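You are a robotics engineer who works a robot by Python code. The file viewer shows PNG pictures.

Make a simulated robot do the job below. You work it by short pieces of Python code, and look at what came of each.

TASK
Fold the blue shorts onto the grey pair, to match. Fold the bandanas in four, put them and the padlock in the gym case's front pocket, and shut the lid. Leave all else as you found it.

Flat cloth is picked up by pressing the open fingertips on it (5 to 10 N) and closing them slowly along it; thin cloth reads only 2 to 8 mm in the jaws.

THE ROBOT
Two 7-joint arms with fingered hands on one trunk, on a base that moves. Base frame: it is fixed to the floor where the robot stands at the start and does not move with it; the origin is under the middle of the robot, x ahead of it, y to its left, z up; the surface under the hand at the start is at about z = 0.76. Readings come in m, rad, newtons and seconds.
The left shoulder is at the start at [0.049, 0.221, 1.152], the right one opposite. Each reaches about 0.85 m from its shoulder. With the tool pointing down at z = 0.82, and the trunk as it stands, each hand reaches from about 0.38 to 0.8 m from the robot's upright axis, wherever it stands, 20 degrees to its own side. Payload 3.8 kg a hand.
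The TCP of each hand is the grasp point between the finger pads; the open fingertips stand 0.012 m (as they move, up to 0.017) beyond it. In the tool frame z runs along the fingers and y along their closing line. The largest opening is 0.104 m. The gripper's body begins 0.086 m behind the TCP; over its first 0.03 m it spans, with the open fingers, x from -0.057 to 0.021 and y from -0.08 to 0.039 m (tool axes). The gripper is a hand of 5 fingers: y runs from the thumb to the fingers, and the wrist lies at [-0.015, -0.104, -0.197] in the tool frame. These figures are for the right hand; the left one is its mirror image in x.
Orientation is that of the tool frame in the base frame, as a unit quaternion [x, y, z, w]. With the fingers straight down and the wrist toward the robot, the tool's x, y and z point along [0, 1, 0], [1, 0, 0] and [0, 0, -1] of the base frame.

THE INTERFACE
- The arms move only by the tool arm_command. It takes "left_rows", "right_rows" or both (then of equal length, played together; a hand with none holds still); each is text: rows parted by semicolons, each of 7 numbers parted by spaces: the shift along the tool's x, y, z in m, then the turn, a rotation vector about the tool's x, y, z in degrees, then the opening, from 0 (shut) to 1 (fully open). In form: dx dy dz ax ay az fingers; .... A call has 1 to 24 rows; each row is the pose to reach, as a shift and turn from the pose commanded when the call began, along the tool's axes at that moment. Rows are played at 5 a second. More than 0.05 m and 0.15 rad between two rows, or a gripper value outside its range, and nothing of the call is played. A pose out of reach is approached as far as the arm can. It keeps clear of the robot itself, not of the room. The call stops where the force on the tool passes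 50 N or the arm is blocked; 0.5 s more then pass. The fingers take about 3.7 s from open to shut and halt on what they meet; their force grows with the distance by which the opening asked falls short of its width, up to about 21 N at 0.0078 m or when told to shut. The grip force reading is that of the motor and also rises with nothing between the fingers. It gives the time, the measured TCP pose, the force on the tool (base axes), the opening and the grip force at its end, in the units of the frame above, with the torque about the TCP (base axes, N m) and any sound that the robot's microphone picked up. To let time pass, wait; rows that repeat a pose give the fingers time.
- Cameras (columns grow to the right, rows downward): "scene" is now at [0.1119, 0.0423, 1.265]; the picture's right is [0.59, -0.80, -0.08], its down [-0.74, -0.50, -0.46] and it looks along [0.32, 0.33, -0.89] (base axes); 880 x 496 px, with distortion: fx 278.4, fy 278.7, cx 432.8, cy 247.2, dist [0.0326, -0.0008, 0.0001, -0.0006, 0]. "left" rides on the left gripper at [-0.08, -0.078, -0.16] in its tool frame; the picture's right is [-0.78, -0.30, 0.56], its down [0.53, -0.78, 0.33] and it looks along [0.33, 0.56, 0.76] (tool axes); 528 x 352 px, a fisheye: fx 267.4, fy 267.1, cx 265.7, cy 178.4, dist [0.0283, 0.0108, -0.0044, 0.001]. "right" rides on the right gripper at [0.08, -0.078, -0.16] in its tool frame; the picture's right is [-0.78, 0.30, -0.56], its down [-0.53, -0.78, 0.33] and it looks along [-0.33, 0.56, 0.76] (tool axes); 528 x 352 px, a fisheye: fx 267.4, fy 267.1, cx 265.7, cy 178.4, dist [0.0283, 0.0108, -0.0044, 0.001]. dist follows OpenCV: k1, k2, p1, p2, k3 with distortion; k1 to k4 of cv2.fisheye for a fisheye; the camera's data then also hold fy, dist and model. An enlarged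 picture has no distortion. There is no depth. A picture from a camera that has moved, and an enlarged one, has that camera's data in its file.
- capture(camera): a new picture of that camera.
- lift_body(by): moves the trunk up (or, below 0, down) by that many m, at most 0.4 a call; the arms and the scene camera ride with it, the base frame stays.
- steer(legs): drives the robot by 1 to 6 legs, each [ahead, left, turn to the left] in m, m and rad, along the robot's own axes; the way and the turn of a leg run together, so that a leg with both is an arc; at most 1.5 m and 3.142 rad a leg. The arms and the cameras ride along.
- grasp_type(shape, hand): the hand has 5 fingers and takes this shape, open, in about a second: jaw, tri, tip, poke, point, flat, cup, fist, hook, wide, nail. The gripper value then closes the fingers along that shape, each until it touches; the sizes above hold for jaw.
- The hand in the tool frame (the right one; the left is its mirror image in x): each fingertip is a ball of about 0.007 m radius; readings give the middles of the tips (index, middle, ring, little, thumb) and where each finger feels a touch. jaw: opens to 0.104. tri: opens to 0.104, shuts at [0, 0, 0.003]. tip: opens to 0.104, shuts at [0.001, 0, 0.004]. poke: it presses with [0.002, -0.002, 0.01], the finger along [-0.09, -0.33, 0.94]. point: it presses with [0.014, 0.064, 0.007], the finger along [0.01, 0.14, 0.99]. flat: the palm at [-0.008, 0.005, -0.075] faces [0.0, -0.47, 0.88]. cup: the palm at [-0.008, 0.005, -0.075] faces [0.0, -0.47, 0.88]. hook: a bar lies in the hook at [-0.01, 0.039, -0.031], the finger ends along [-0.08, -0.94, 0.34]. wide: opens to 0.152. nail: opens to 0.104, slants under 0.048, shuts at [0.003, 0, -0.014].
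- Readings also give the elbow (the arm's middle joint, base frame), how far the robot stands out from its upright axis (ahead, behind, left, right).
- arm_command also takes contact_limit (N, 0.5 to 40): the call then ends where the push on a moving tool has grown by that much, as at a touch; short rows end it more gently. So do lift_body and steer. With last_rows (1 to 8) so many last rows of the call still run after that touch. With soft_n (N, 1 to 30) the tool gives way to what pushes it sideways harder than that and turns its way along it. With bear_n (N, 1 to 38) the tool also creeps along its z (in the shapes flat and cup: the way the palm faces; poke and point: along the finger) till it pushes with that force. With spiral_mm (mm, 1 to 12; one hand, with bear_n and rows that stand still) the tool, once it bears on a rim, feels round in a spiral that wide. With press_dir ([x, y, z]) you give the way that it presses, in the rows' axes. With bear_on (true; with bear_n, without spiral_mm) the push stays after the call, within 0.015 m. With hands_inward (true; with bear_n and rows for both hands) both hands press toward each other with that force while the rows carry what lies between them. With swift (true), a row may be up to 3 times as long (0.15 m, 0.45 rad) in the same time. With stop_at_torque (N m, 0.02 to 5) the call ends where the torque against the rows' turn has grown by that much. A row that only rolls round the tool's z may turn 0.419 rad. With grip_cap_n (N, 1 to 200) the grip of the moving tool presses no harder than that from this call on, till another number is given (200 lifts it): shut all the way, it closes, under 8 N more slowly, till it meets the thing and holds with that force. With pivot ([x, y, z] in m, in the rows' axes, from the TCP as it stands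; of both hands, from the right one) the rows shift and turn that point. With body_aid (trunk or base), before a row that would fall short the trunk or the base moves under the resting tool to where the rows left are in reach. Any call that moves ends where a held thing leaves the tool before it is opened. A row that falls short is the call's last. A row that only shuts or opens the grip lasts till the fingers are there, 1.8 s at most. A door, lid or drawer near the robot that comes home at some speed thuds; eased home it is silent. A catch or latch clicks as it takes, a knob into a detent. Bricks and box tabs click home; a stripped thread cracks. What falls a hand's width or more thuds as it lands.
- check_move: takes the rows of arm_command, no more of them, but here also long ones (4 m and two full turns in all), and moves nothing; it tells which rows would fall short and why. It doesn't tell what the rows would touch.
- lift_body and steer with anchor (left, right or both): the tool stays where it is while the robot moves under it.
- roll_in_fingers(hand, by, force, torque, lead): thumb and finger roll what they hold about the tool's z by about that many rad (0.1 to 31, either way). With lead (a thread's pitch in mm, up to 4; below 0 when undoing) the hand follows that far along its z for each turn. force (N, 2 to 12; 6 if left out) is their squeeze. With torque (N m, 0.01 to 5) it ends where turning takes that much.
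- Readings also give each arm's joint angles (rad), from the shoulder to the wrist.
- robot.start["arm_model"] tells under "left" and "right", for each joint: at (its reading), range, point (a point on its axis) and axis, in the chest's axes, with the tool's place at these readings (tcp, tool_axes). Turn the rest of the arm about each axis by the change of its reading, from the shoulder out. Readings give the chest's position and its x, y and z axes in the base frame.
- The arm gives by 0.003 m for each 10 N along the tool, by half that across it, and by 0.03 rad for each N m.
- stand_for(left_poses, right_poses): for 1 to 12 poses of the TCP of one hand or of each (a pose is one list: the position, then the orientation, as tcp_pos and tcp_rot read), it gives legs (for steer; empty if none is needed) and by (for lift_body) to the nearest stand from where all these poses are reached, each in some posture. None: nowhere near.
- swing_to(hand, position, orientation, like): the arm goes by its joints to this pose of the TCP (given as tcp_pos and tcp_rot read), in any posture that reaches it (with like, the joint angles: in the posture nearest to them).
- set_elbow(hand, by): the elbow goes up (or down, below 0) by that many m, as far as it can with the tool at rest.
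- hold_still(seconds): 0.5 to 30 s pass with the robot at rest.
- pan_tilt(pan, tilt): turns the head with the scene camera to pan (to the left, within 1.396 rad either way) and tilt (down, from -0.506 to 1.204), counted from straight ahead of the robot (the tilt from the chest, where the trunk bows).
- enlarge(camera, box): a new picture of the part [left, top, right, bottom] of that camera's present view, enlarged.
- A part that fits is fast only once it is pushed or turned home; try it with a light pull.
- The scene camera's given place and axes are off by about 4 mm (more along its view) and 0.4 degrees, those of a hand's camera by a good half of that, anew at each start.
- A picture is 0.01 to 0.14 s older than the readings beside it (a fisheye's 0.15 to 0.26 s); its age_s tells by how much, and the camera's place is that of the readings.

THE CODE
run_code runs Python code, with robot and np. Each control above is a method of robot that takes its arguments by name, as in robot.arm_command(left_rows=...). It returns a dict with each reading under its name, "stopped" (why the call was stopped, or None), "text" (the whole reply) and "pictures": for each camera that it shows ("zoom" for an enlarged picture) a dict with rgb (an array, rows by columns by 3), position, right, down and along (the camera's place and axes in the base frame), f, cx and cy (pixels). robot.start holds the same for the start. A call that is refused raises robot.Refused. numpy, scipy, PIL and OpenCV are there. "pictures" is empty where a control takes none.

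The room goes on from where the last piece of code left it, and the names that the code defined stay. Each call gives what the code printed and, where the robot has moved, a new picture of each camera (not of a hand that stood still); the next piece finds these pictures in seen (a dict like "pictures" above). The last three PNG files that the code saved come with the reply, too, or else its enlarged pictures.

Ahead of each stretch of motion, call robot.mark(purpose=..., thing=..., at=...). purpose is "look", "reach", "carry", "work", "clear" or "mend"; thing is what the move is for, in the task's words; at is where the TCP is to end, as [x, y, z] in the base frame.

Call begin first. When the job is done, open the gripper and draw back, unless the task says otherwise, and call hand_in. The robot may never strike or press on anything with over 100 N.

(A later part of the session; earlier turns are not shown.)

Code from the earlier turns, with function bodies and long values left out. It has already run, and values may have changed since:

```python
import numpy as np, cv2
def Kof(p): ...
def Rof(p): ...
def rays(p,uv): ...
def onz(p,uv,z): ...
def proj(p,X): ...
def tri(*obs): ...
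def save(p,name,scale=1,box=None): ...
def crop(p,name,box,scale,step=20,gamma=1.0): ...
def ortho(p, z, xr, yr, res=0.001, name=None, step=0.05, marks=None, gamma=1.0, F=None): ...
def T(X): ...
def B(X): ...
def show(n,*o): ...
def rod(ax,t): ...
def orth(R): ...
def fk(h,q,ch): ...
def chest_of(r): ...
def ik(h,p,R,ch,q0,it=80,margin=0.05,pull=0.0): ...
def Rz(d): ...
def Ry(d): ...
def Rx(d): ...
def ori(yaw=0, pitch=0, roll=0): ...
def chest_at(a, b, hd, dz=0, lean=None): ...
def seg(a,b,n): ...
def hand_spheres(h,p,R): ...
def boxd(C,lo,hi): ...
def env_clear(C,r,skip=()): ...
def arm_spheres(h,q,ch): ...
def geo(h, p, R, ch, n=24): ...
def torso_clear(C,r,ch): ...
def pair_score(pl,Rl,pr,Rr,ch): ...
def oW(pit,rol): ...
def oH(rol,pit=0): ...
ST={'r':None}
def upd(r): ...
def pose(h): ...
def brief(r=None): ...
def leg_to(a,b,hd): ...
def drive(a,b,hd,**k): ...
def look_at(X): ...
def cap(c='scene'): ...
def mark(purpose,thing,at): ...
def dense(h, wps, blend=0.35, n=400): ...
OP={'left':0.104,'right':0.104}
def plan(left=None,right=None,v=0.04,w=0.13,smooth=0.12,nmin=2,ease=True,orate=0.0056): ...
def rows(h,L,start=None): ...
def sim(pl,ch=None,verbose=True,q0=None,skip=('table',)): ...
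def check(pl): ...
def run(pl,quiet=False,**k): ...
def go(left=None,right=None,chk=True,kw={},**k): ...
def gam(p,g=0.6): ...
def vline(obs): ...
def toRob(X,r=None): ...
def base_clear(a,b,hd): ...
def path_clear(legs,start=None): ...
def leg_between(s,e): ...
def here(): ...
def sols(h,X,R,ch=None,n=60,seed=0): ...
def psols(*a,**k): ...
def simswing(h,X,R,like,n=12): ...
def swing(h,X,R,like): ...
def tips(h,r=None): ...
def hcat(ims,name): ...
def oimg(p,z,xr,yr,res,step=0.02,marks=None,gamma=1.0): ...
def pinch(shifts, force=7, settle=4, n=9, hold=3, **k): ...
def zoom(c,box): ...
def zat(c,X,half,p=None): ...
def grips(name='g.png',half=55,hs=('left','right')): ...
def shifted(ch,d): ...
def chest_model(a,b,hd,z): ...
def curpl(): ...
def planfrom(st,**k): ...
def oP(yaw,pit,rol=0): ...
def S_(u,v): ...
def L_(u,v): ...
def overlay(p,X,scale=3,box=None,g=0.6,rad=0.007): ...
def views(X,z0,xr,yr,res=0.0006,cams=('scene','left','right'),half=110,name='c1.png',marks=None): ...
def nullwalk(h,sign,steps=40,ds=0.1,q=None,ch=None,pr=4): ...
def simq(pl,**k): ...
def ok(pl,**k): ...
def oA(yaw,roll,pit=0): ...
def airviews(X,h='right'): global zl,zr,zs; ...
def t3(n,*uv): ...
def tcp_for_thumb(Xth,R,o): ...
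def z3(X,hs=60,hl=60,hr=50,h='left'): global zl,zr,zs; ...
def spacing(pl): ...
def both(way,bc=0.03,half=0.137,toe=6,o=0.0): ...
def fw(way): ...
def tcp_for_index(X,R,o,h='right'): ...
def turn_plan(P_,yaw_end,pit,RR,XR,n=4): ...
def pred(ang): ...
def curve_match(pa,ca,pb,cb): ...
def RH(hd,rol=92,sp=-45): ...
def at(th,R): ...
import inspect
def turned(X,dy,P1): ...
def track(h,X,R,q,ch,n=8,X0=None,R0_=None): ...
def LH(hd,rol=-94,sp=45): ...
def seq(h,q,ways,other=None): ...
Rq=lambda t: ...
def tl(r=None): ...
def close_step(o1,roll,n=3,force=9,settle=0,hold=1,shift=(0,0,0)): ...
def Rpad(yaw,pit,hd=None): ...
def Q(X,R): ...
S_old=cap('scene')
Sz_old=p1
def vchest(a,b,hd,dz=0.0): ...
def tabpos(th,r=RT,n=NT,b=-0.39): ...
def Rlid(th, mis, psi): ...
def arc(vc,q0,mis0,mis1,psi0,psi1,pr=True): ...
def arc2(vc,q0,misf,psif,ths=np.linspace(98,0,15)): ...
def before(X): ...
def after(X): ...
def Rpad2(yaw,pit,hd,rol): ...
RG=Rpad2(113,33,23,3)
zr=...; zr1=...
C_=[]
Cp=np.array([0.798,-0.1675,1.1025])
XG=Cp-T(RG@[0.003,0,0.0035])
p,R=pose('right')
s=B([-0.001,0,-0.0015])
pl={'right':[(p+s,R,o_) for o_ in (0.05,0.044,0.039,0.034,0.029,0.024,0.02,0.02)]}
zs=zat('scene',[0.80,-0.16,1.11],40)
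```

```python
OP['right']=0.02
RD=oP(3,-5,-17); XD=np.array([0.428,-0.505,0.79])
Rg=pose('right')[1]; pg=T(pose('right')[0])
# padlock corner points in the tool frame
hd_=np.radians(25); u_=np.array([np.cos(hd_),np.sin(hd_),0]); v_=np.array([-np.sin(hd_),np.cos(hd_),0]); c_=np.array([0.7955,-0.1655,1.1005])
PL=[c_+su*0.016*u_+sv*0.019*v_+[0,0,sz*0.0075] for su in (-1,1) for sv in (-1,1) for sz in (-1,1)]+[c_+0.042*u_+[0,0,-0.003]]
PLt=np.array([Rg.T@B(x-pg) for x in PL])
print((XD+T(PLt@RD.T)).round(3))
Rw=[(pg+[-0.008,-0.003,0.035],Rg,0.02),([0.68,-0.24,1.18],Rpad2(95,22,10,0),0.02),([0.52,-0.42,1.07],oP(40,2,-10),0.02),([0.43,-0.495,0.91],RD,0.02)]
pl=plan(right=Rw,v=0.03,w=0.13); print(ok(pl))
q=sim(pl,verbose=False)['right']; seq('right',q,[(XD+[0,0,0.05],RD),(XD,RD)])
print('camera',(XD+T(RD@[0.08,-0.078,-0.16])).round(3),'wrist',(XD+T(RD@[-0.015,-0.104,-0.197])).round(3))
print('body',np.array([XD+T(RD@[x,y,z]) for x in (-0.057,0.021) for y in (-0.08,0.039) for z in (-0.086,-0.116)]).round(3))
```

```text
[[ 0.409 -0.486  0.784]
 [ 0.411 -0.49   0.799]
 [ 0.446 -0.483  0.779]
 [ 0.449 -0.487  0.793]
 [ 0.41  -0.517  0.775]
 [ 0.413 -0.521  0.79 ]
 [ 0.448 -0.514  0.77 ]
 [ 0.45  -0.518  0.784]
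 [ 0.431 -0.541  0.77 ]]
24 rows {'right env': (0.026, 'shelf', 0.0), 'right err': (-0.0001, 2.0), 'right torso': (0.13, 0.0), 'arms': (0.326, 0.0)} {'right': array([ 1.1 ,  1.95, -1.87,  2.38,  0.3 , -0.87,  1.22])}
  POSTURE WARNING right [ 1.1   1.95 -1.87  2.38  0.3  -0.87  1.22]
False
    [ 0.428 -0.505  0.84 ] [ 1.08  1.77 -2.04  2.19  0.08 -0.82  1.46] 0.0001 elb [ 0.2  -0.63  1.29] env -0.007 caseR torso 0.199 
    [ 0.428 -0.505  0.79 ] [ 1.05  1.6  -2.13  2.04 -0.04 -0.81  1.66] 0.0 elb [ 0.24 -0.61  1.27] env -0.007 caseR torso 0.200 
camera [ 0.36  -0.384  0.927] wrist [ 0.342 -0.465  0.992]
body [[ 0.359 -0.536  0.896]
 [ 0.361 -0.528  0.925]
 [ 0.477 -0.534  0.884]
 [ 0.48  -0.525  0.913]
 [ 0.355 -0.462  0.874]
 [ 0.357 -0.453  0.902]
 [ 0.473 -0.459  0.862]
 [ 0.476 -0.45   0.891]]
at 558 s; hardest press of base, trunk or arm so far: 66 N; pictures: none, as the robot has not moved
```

```python
RD=oP(5,-3,-19)
Rw=[(pg+[-0.008,-0.003,0.035],Rg,0.02),([0.68,-0.26,1.165],Rpad2(95,22,10,0),0.02),([0.56,-0.42,1.03],oP(45,2,-10),0.02),([0.455,-0.495,0.905],oP(12,-3,-18),0.02),([0.432,-0.505,0.85],RD,0.02)]
pl=plan(right=Rw,v=0.032,w=0.135); q=sim(pl)
if check(pl):
    mark('carry','padlock',Rw[-1][0]); run(pl); tl()
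    pr=cap('right'); zr=zat('right',[0.43,-0.51,0.80],110); crop(zr,'c1.png',(0,0,528,zr['rgb'].shape[0]),1.6,step=50,gamma=0.6)
    hcat([oimg(pr,0.77,(0.30,0.54),(-0.60,-0.38),0.0005,step=0.02,gamma=0.6)],'c2.png')
```

```text
23 rows {'right env': (-0.003, 'caseR', 22.0), 'right err': (-0.0001, 2.0), 'right torso': (0.13, 0.0), 'arms': (0.326, 0.0)} {'right': array([ 1.01,  1.78, -1.97,  2.22,  0.04, -0.84,  1.45])}
check: every row is in reach
t 563.5 stopped: None
  left T [0.3969 0.2944 0.8961] z [ 0.36  0.11 -0.93] y [0.93 0.01 0.36] F [0.  0.8 0.1] open 0.0414 grip 0.0 elbow [-0.05  0.36  1.21] q [-0.14  1.34 -0.51  2.03 -0.26 -0.4   1.38]
  right T [ 0.4343 -0.5064  0.848 ] z [-0.05 -0.32 -0.94] y [ 0.99  0.07 -0.08] F [-0.8 -0.1 -1.1] open 0.0345 grip 20.6 elbow [ 0.2  -0.62  1.3 ] q [ 0.99  1.78 -1.95  2.21  0.04 -0.83  1.45]
  robot T [ 0.069 -0.131] hd 16.9 chest z 1.2898 lean 1.5
  > right_touch: [[0.006, 0.0225, 0.0042], [-0.0086, 0.0242, 0.0075], -, -, [0.0011, -0.0161, 0.0023]]
  > right joints allow a turn about the tool's z of: [1.92, -0.524]
  > hardest press of base, trunk or arm so far: 66 N
  > stops so far: 3
   F [-0.8 -0.1 -1.1] M [-0.003 -0.092  0.02 ] ['right_touch: [[0.006, 0.0225, 0.0042], [-0.0086, 0.0242, 0.0075], -, -, [0.0011, -0.0161, 0.0023]]']
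at 563 s; hardest press of base, trunk or arm so far: 66 N; pictures: scene, right, c1.png, c2.png
```

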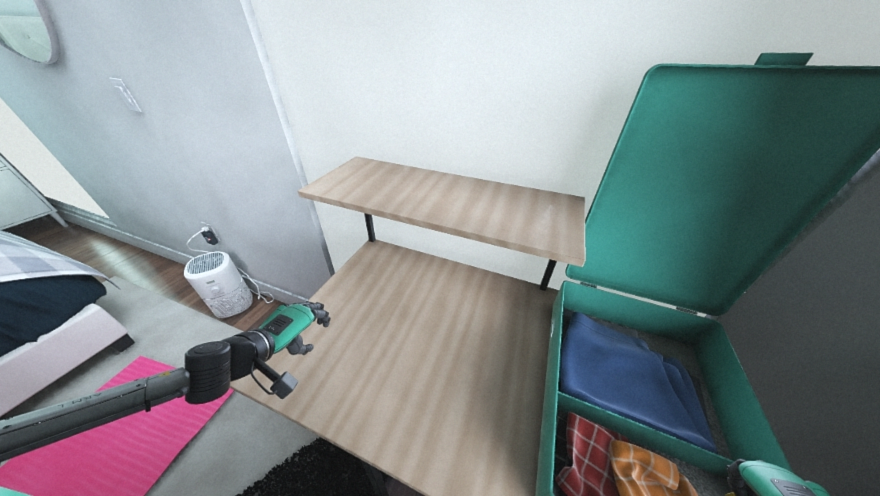

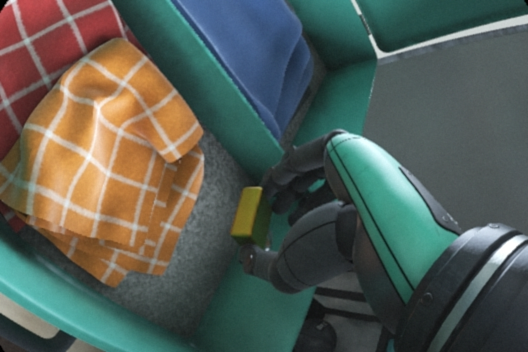

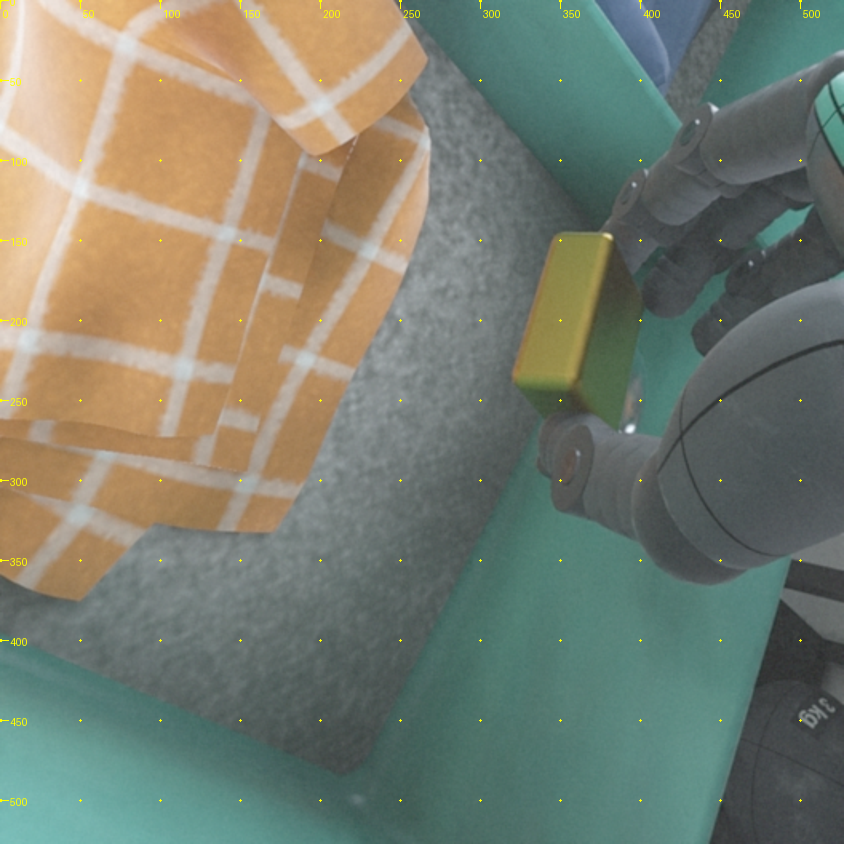

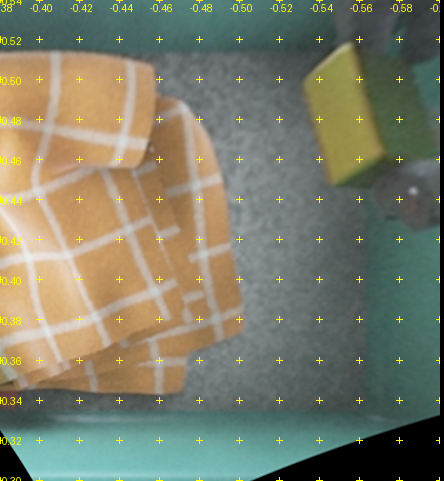

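```python
XD=np.array([0.436,-0.511,0.78])
pl=plan(right=[(np.array([0.436,-0.511,0.81]),RD,0.02),(XD,RD,0.02)],v=0.012,w=0.1)
if check(pl):
    mark('carry','padlock',XD); run(pl,contact_limit=4); tl(); print(tips('right'))
    grips('g.png',90,hs=('right',))
```

```text
check: every row is in reach
t 566.7 stopped: stopped in row 7 (right hand): the force on the tool changed by as much as was asked; the commanded pose now lies on the row's line, as far along as the tool got
  left T [0.397  0.2944 0.896 ] z [ 0.36  0.11 -0.93] y [0.93 0.01 0.36] F [-0.1  0.5  0.1] open 0.0414 grip 0.0 elbow [-0.05  0.36  1.21] q [-0.14  1.34 -0.51  2.03 -0.26 -0.4   1.38]
  right T [ 0.4365 -0.51    0.7928] z [-0.05 -0.33 -0.94] y [ 0.99  0.07 -0.08] F [-0.5  0.2  1.4] open 0.0343 grip 20.5 elbow [ 0.24 -0.61  1.27] q [ 0.93  1.6  -2.01  2.03 -0.09 -0.82  1.64]
  robot T [ 0.07  -0.131] hd 16.9 chest z 1.2898 lean 1.5
  > right_touch: [[0.0045, 0.023, 0.004], [-0.0084, 0.0245, 0.008], -, -, [0.0006, -0.0163, 0.0031]]
  > right joints allow a turn about the tool's z of: [1.92, -0.524]
  > hardest press of base, trunk or arm so far: 66 N
  > stops so far: 3
  > stopped in row 7 (right hand): the force on the tool changed by as much as was asked; the commanded pose now lies on the row's line, as far along as the tool got
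   F [-0.5  0.2  1.4] M [-0.061 -0.077  0.01 ] ['right_touch: [[0.0045, 0.023, 0.004], [-0.0084, 0.0245, 0.008], -, -, [0.0006, -0.0163, 0.0031]]']
[[ 0.4622 -0.5035  0.7847]
 [ 0.4627 -0.5186  0.7917]
 [ 0.4604 -0.535   0.7997]
 [ 0.4641 -0.5448  0.816 ]
 [ 0.414  -0.512   0.7925]]
at 567 s; hardest press of base, trunk or arm so far: 66 N; pictures: scene, right, g.png
```

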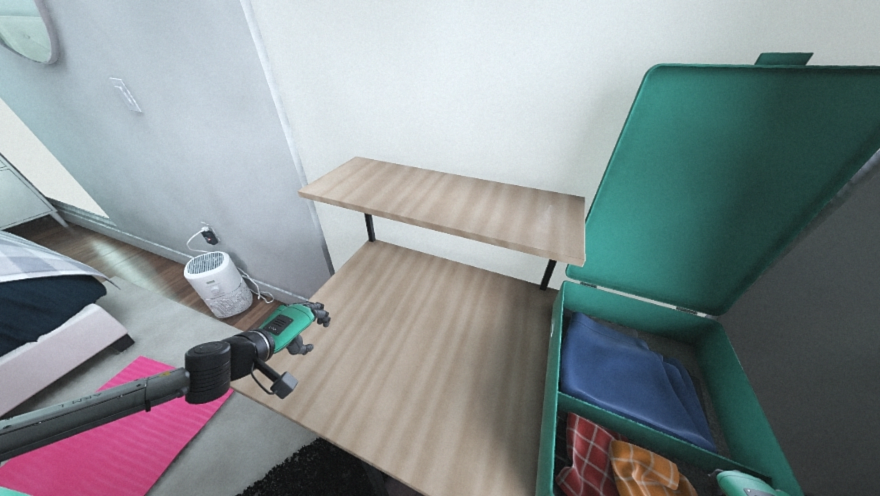

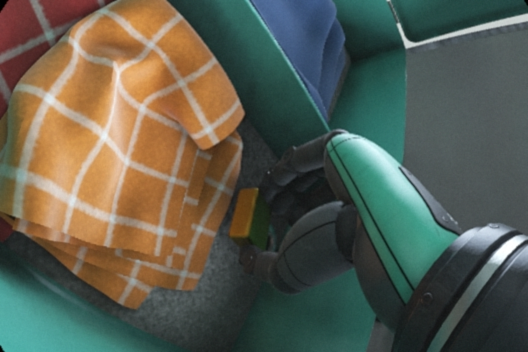

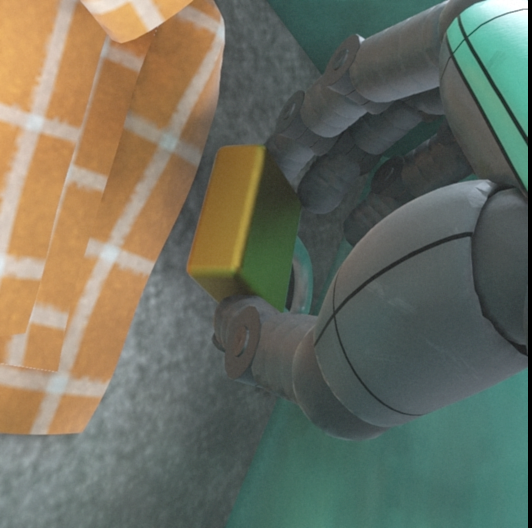

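```python
p,R=pose('right')
pl={'right':[(p+[0,0,-dz],R,o_) for dz,o_ in ((0.001,0.032),(0.003,0.037),(0.006,0.042),(0.006,0.048),(0.006,0.052))]}
mark('clear','padlock',T(p)); run(pl,quiet=True); tl()
pl=plan(right=[(T(p)+[0,0.004,0.05],RD,0.052),([0.46,-0.48,0.93],oP(5,0,-12),0.052)],v=0.025,w=0.1); sim(pl)
if check(pl):
    mark('clear','padlock',[0.46,-0.48,0.93]); run(pl)
    pr=cap('right'); zr=zat('right',[0.43,-0.47,0.78],120); crop(zr,'c1.png',(0,0,528,zr['rgb'].shape[0]),1.6,step=50,gamma=0.6)
```

```text
F [-1.3 -0.6  2.4] M [ 0.048 -0.136  0.01 ] ['right_touch: [[0.0101, 0.0389, 0.0117], -, -, -, -]']
9 rows {'right env': (-0.011, 'caseR', 0.0), 'right err': (-0.0, 0.0), 'right torso': (0.2, 3.0), 'arms': (0.326, 0.0)} {'right': array([ 1.02,  1.97, -1.74,  2.36,  0.32, -0.73,  1.25])}
check: every row is in reach
t 570.5 stopped: None
  left T [0.397  0.2944 0.8961] z [ 0.36  0.11 -0.93] y [0.93 0.01 0.36] F [0.3 1.1 0. ] open 0.0414 grip 0.1 elbow [-0.05  0.36  1.21] q [-0.14  1.34 -0.51  2.03 -0.26 -0.4   1.38]
  right T [ 0.4606 -0.4792  0.9294] z [-0.   -0.21 -0.98] y [ 1.    0.09 -0.02] F [-0.6  0.1  0.3] open 0.0522 grip 0.0 elbow [ 0.16 -0.63  1.33] q [ 0.98  1.97 -1.7   2.37  0.32 -0.74  1.26]
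  robot T [ 0.069 -0.131] hd 16.9 chest z 1.2899 lean 1.5
  > right joints allow a turn about the tool's z of: [1.92, -0.524]
  > hardest press of base, trunk or arm so far: 66 N
  > stops so far: 3
at 571 s; hardest press of base, trunk or arm so far: 66 N; pictures: scene, right, c1.png
```

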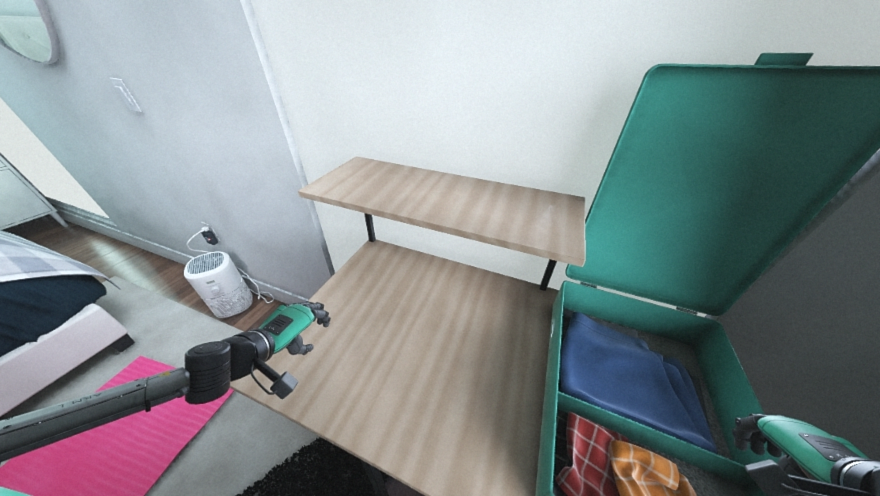

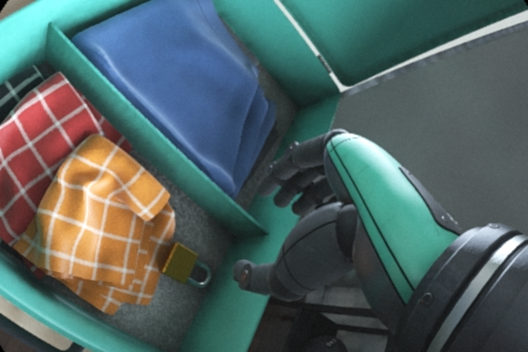

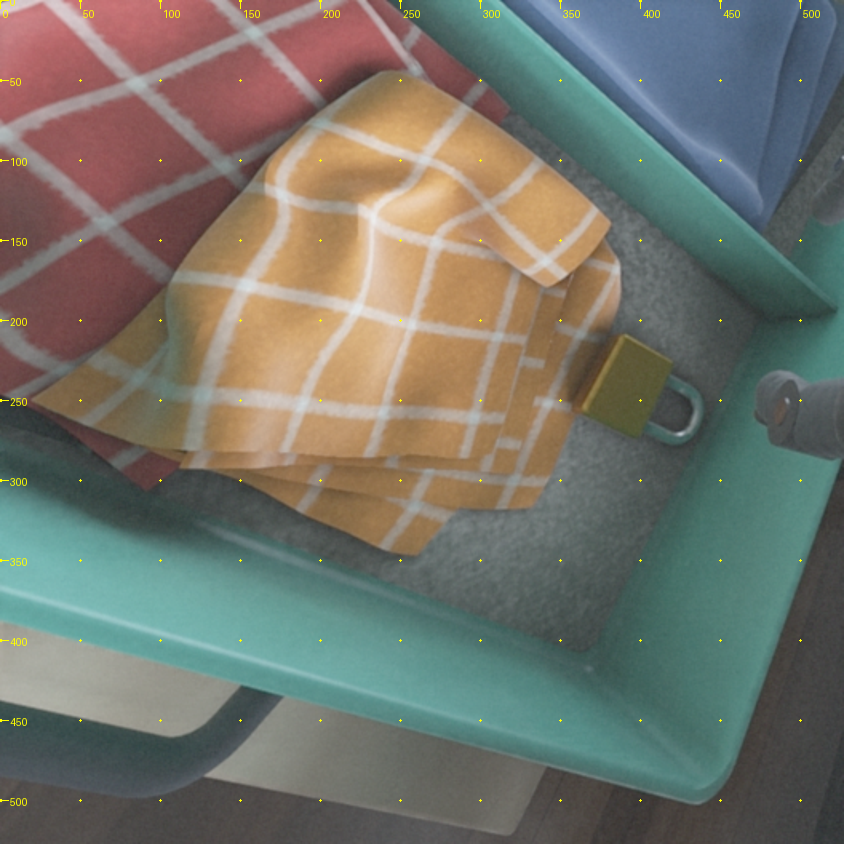

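```python
pr=cap('right'); ps=cap('scene')
zs=zat('scene',[0.65,-0.38,0.80],110); crop(zs,'c1.png',(0,0,880,497),1.4,step=100,gamma=0.6)
zr=zat('right',[0.65,-0.38,0.80],125)
hcat([oimg(p,0.795,(0.48,0.82),(-0.58,-0.20),0.0006,step=0.05,gamma=0.55) for p in (zs,zr)],'c2.png')
hcat([oimg(pr,0.785,(0.30,0.54),(-0.60,-0.20),0.0005,step=0.05,gamma=0.6)],'c3.png')
```

```text
at 571 s; hardest press of base, trunk or arm so far: 66 N; pictures: c1.png, c2.png, c3.png
```

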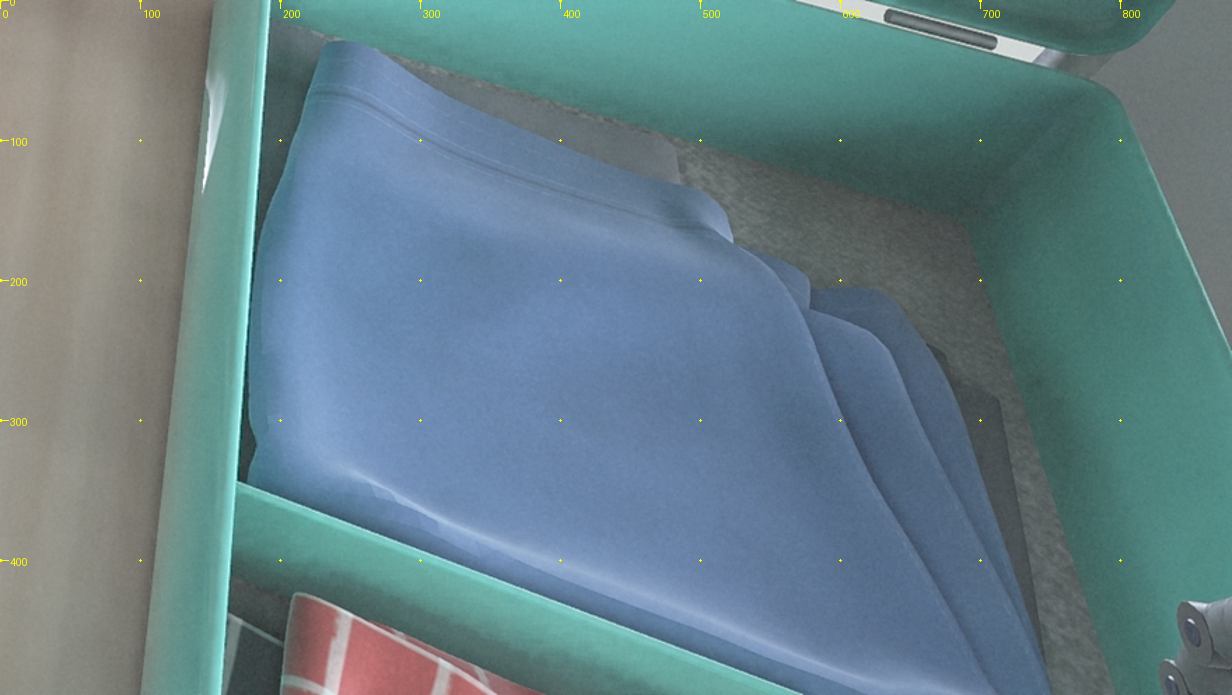

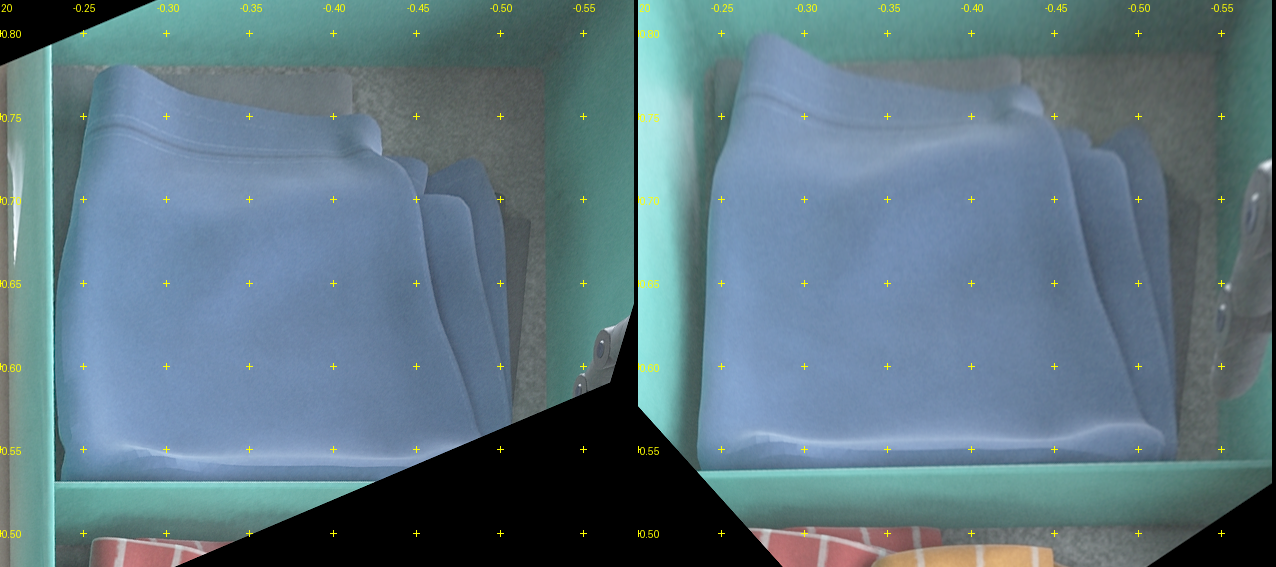

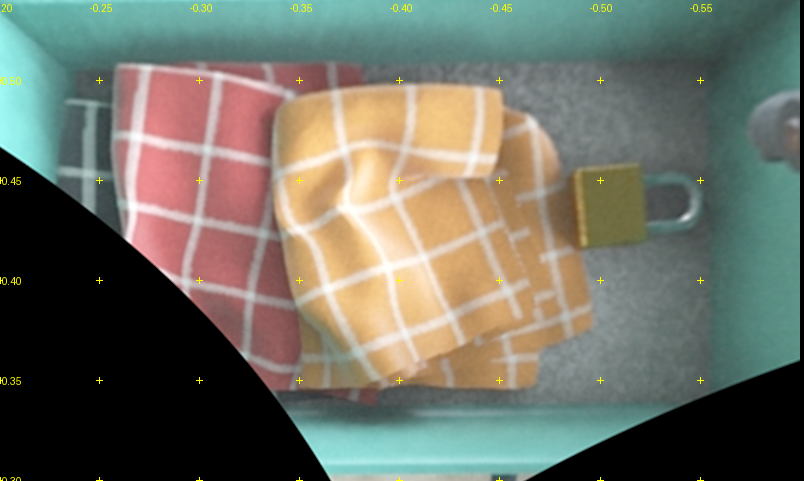

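```python
zs=zat('scene',[0.89,-0.39,1.37],70); crop(zs,'c1.png',(0,0,880,zs['rgb'].shape[0]),1.3,step=50,gamma=0.6)
zh=zat('scene',[0.81,-0.38,0.89],95); crop(zh,'c2.png',(0,100,880,400),1.6,step=50,gamma=0.6)
zrh=zat('right',[0.81,-0.45,0.89],90); crop(zrh,'c3.png',(0,0,528,zrh['rgb'].shape[0]),1.6,step=50,gamma=0.6)
# wall strips: lines in two scene views
def plane_of(p,u1,u2):
    o=np.array(p['position']); d=[onz(p,u,0.0)-o if False else None for u in (u1,u2)]
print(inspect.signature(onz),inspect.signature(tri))
```

```text
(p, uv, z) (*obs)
at 571 s; hardest press of base, trunk or arm so far: 66 N; pictures: c1.png, c2.png, c3.png
```

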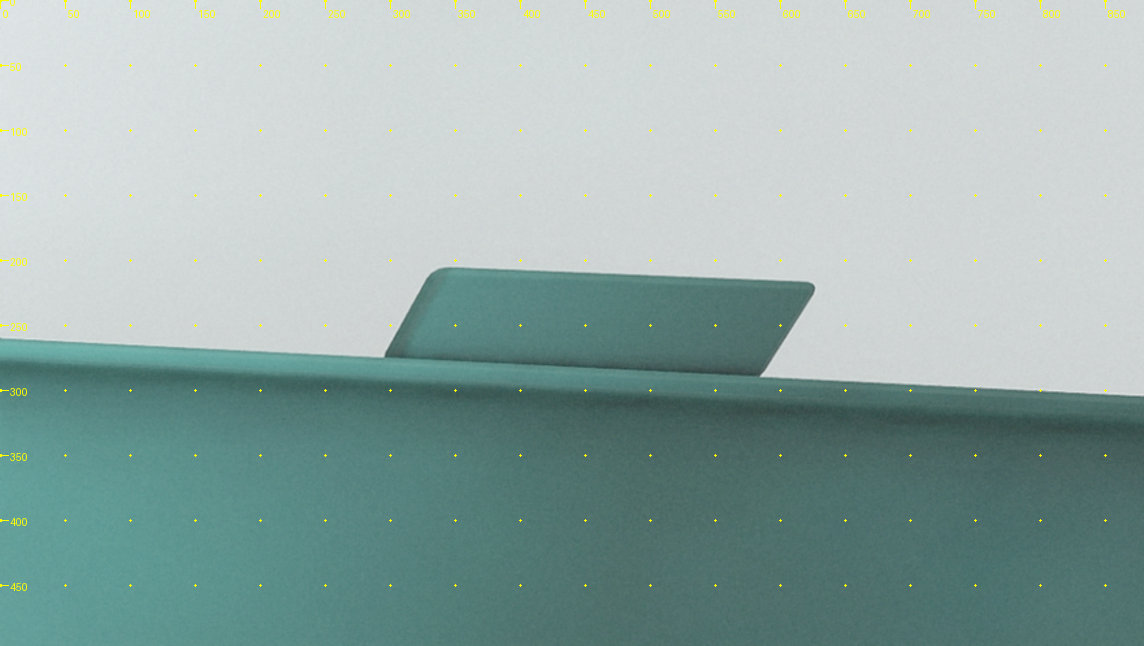

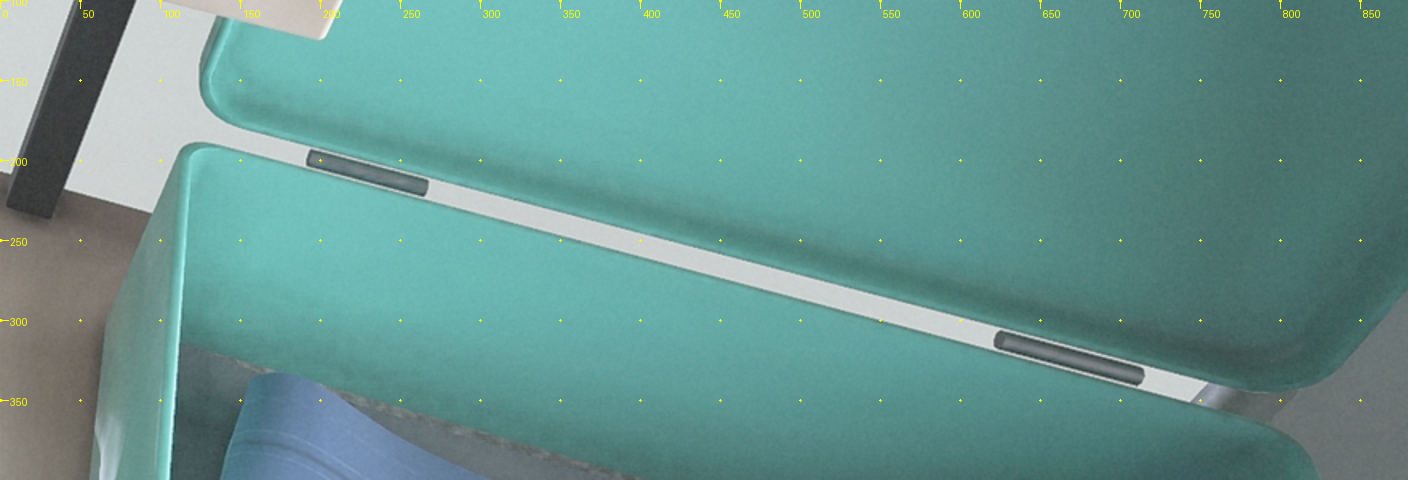

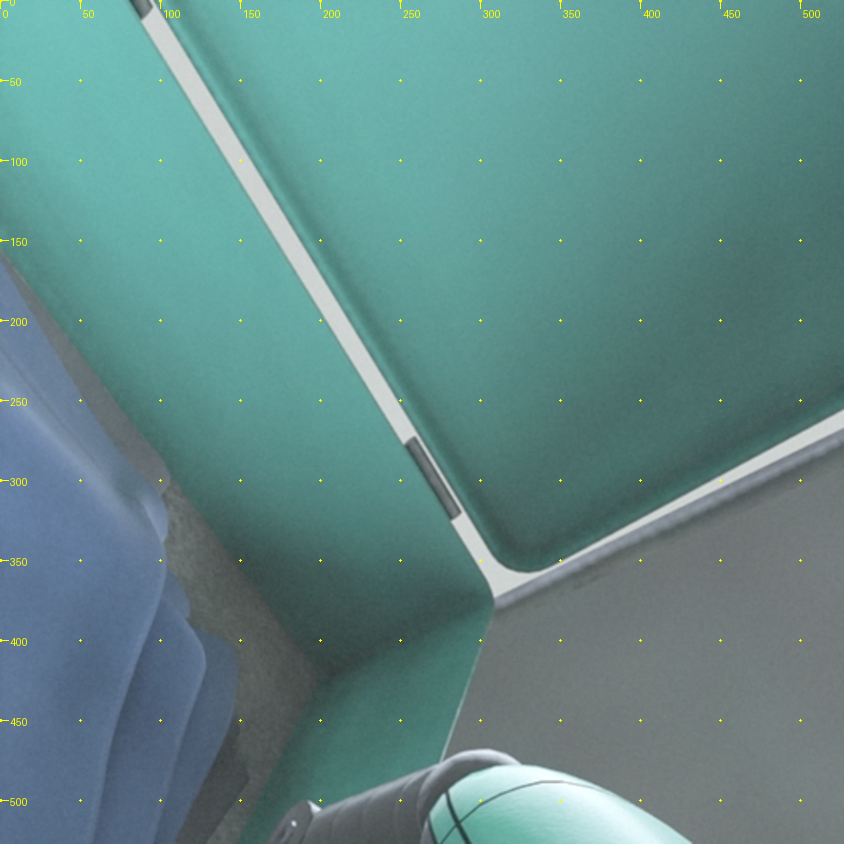

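```python
def sh(p,d): q=dict(p); q['position']=np.array(p['position'])+B(d); return q
zrh2=sh(zrh,[0,0.012,0])
for u,v in (((622,311),(256,276)),((715,335),(285,322)),((267,217),(91,8))):
    X,e=tri((zh,u),(zrh2,v)); print('hinge',T(X).round(4),e)
def rayT(p,u):
    o=T(p['position']); 
    for z in (0.0,3.0):
        X=onz(p,u,z)
        X=np.array(X); 
        for cand in (T(X),X):
            d=cand-o
            if np.allclose(proj(p,B(o+d)),u,atol=2) and (B(d)@np.array(p['along']))>0: return o,d/np.linalg.norm(d)
def vline(o1,o2):
    (p,d),(q,e)=o1,o2; t=np.linalg.solve(np.c_[d[:2],-e[:2]],(q-p)[:2]); return (p+t[0]*d)[:2]
print('wall right strip',vline(rayT(zh,(755,345)),rayT(zrh2,(315,374))))
for u,v in (((426,198),(334,206)),((553,200),(626,217))):
    X,e=tri((Sz_old,u),(zs,v)); print('tab',T(X).round(4),e)
for u in ((334,206),(626,217),(305,275),(585,289)):
    o_,d=rayT(zs,u); print([ (o_+d*(a-o_[0])/d[0]).round(4) for a in (0.88,0.89)])
print('left strip',vline(rayT(S_old,(199,175)),rayT(ps,(294,150))))
```

```text
hinge [ 0.7996 -0.4607  0.8874] [0.0025, 0.0025]
hinge [ 0.7928 -0.4961  0.8923] [0.0011, 0.0011]
hinge [ 0.8081 -0.2912  0.8809] [0.0014, 0.0014]
wall right strip [ 0.9118 -0.591 ]
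tab [ 0.8891 -0.3599  1.3806] [0.0009, 0.0009]
tab [ 0.8751 -0.4133  1.3812] [0.0008, 0.0008]
[array([ 0.88  , -0.3567,  1.3803]), array([ 0.89  , -0.3604,  1.3796])]
[array([ 0.88  , -0.4156,  1.38  ]), array([ 0.89  , -0.4201,  1.3792])]
[array([ 0.88  , -0.3591,  1.3649]), array([ 0.89  , -0.3628,  1.3639])]
[array([ 0.88  , -0.4171,  1.3644]), array([ 0.89  , -0.4216,  1.3634])]
left strip [1.0127 0.9018]
at 571 s; hardest press of base, trunk or arm so far: 66 N; pictures: none, as the robot has not moved
```

```python
zb=zoom('scene',[150,215,350,328]); crop(zb,'c1.png',(0,0,880,zb['rgb'].shape[0]),1.3,step=50,gamma=0.7)
crop(S_old,'c2.png',(80,0,330,380),3,step=20,gamma=0.9)
crop(ps,'c3.png',(200,0,400,330),3,step=20,gamma=0.9)
```

```text
at 571 s; hardest press of base, trunk or arm so far: 66 N; pictures: c1.png, c2.png, c3.png
```

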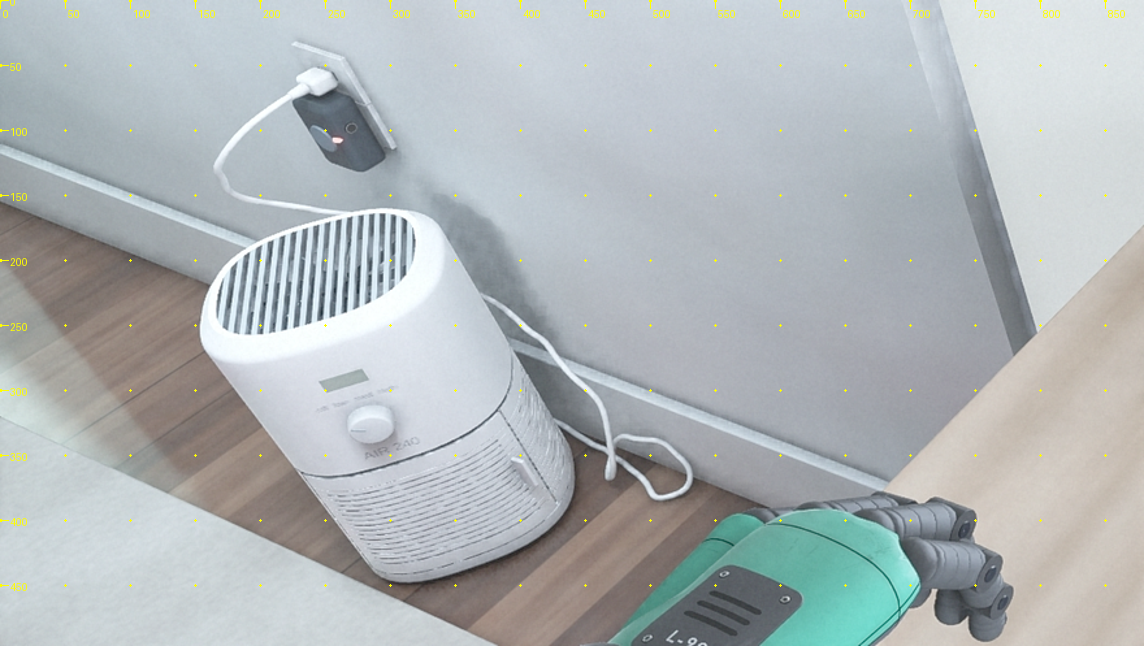

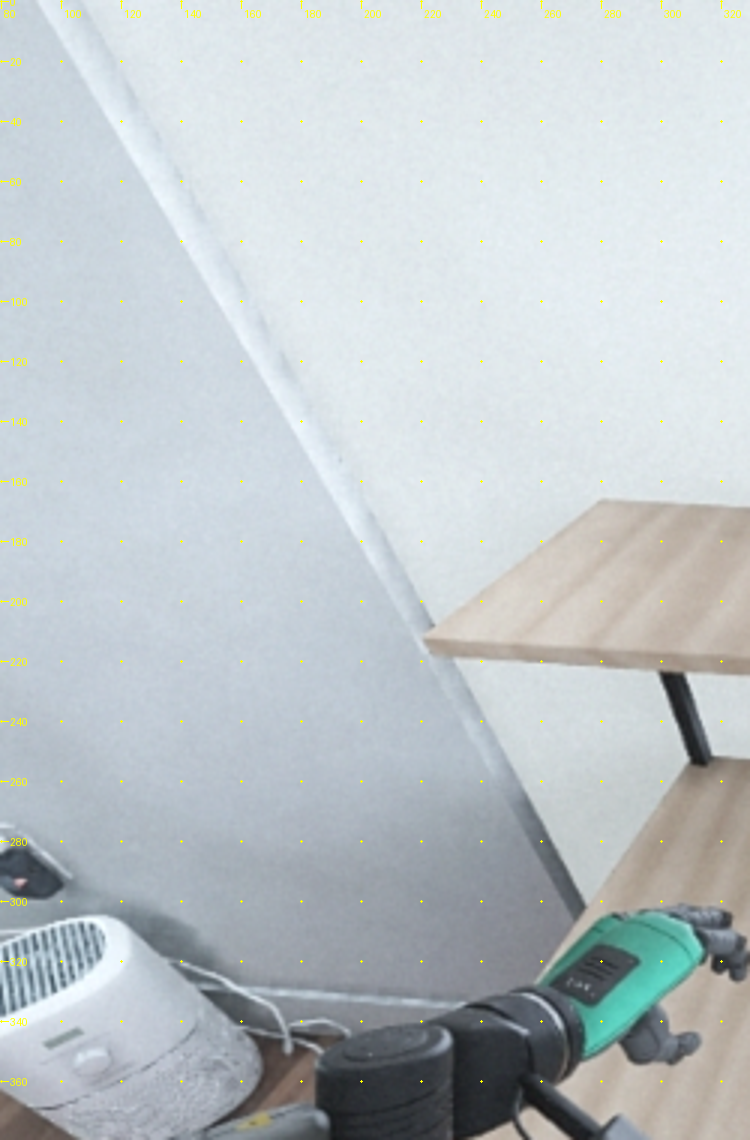

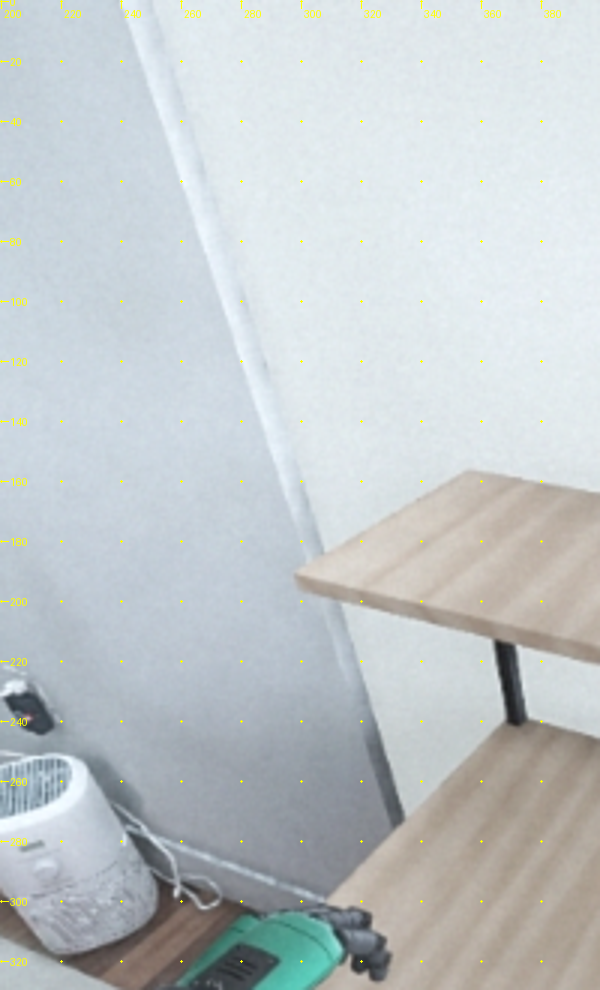

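```python
for u in ((0,155),(155,218),(480,347),(590,392)):
    o_,d=rayT(zb,u); print('skirting foot',(o_+d*(0-o_[2])/d[2]).round(3))
for u,v in (((106,0),(251,0)),((224,208),(308,183)),((274,302),(334,274))):
    print('left strip, its right border',vline(rayT(S_old,u),rayT(ps,v)))
for u,v in (((92,0),(240,0)),((270,308),(330,278))):
    print('left strip, its left border',vline(rayT(S_old,u),rayT(ps,v)))
pr=cap('right'); crop(S_old,'c1.png',(640,0,800,200),4,step=20,gamma=0.7); crop(ps,'c2.png',(700,130,880,330),4,step=20,gamma=0.7); crop(pr,'c3.png',(360,0,528,80),5,step=20,gamma=0.7)
```

```text
skirting foot [0.886 2.672 0.   ]
skirting foot [0.885 2.235 0.   ]
skirting foot [0.887 1.473 0.   ]
skirting foot [0.885 1.249 0.   ]
left strip, its right border [0.9989 0.8581]
left strip, its right border [0.9587 0.82  ]
left strip, its right border [0.8876 0.7536]
left strip, its left border [0.9166 0.8055]
left strip, its left border [0.8857 0.7878]
at 571 s; hardest press of base, trunk or arm so far: 66 N; pictures: c1.png, c2.png, c3.png
```

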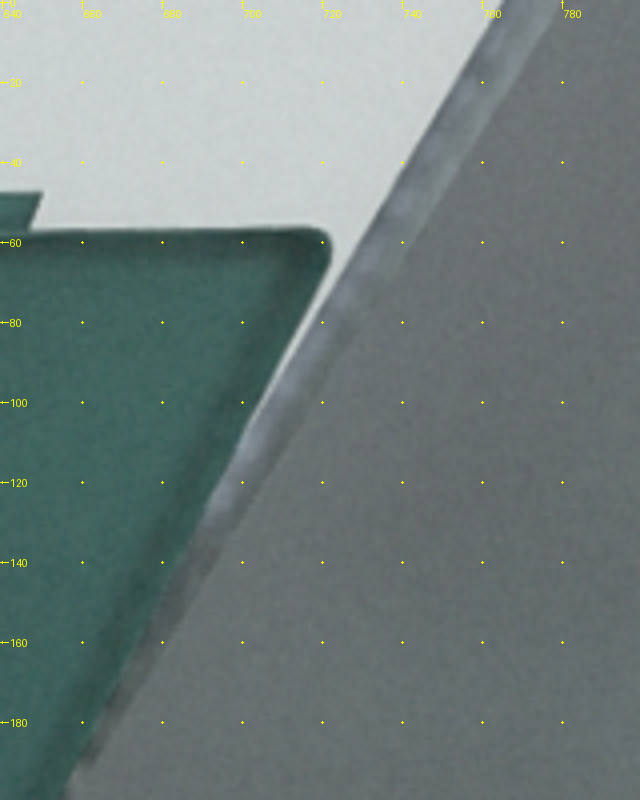

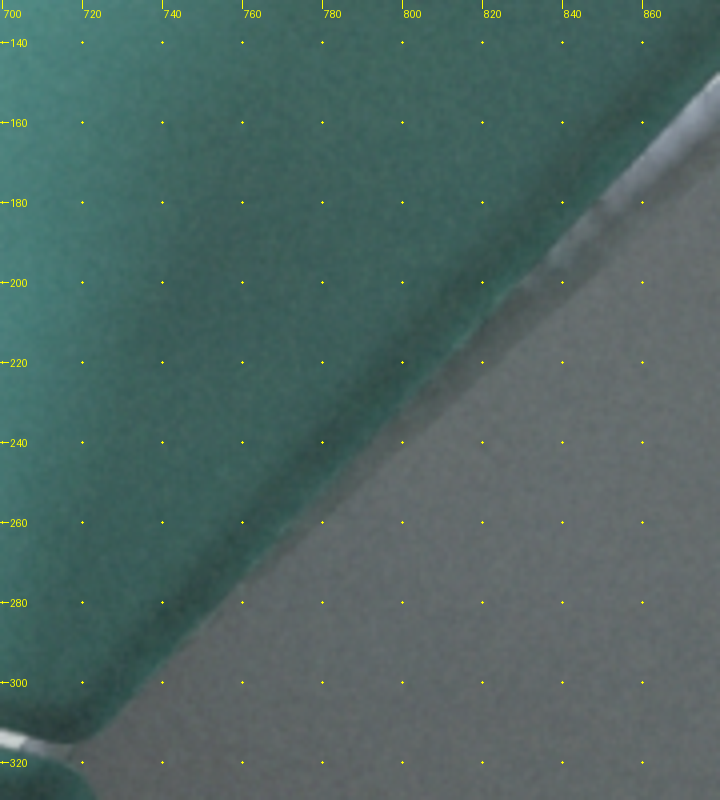

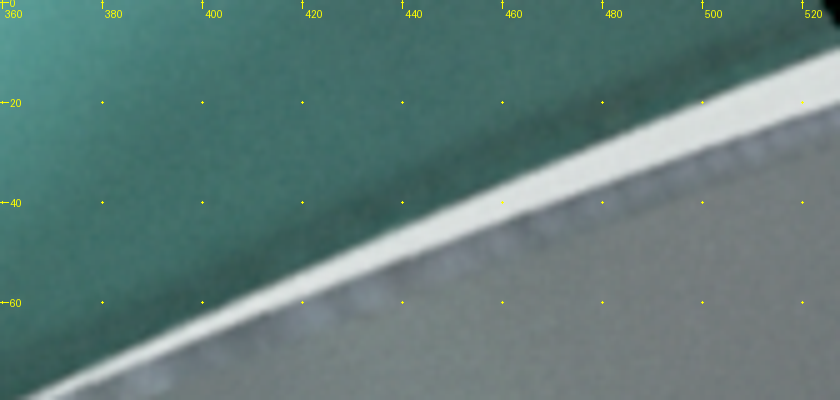

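```python
pr0=cap('right'); zr_lo=zoom('right',[400,0,528,128]); zt0=None
RS=Rlid(98,48,0); XS=np.array([0.80,-0.395,1.415])
Rw=[([0.56,-0.47,1.06],oP(4,12,-6),0.045),([0.69,-0.43,1.28],oP(2,30,0),0.04),(XS,RS,0.035)]
pl=plan(right=Rw,v=0.034,w=0.12); q=sim(pl)
ch=chest_of(ST['r']); seq('right',q['right'],[([0.875,-0.39,1.385],RS)])
if check(pl):
    mark('reach','lid',XS); run(pl)
    pr=cap('right'); zt=zat('right',[0.885,-0.39,1.37],70); crop(zt,'c1.png',(0,0,528,528),1.6,step=50,gamma=0.7)
    crop(pr,'c2.png',(0,0,528,352),2.2,step=20,gamma=0.7); crop(zr_lo,'c3.png',(0,0,528,260),1.6,step=50,gamma=0.7)
```

```text
20 rows {'right env': (0.073, 'caseR', 0.0), 'right err': (-0.0, 0.0), 'right torso': (0.184, 19.0), 'arms': (0.326, 0.0)} {'right': array([ 1.48,  1.1 , -0.76,  1.49,  0.75, -1.08,  0.52])}
    [ 0.875 -0.39   1.385] [ 1.51  0.91 -0.81  1.15  0.69 -0.91  0.42] 0.0001 elb [ 0.4  -0.49  1.29] env 0.000 lid9 torso 0.167 
check: every row is in reach
t 575.8 stopped: None
  left T [0.3969 0.2945 0.8961] z [ 0.36  0.11 -0.93] y [0.93 0.01 0.36] F [0.1 1.1 0.1] open 0.0414 grip 0.1 elbow [-0.05  0.36  1.21] q [-0.14  1.34 -0.51  2.03 -0.26 -0.4   1.38]
  right T [ 0.7988 -0.3991  1.4156] z [ 0.65  0.   -0.76] y [ 0.76 -0.    0.65] F [ 1.3 -0.4  2. ] open 0.0352 grip 0.2 elbow [ 0.36 -0.54  1.3 ] q [ 1.51  1.13 -0.82  1.5   0.78 -1.06  0.54]
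  robot T [ 0.069 -0.131] hd 16.9 chest z 1.2897 lean 1.5
  > right joints allow a turn about the tool's z of: [1.92, -1.396]
  > hardest press of base, trunk or arm so far: 66 N
  > stops so far: 3
at 576 s; hardest press of base, trunk or arm so far: 66 N; pictures: scene, right, c1.png, c2.png, c3.png
```

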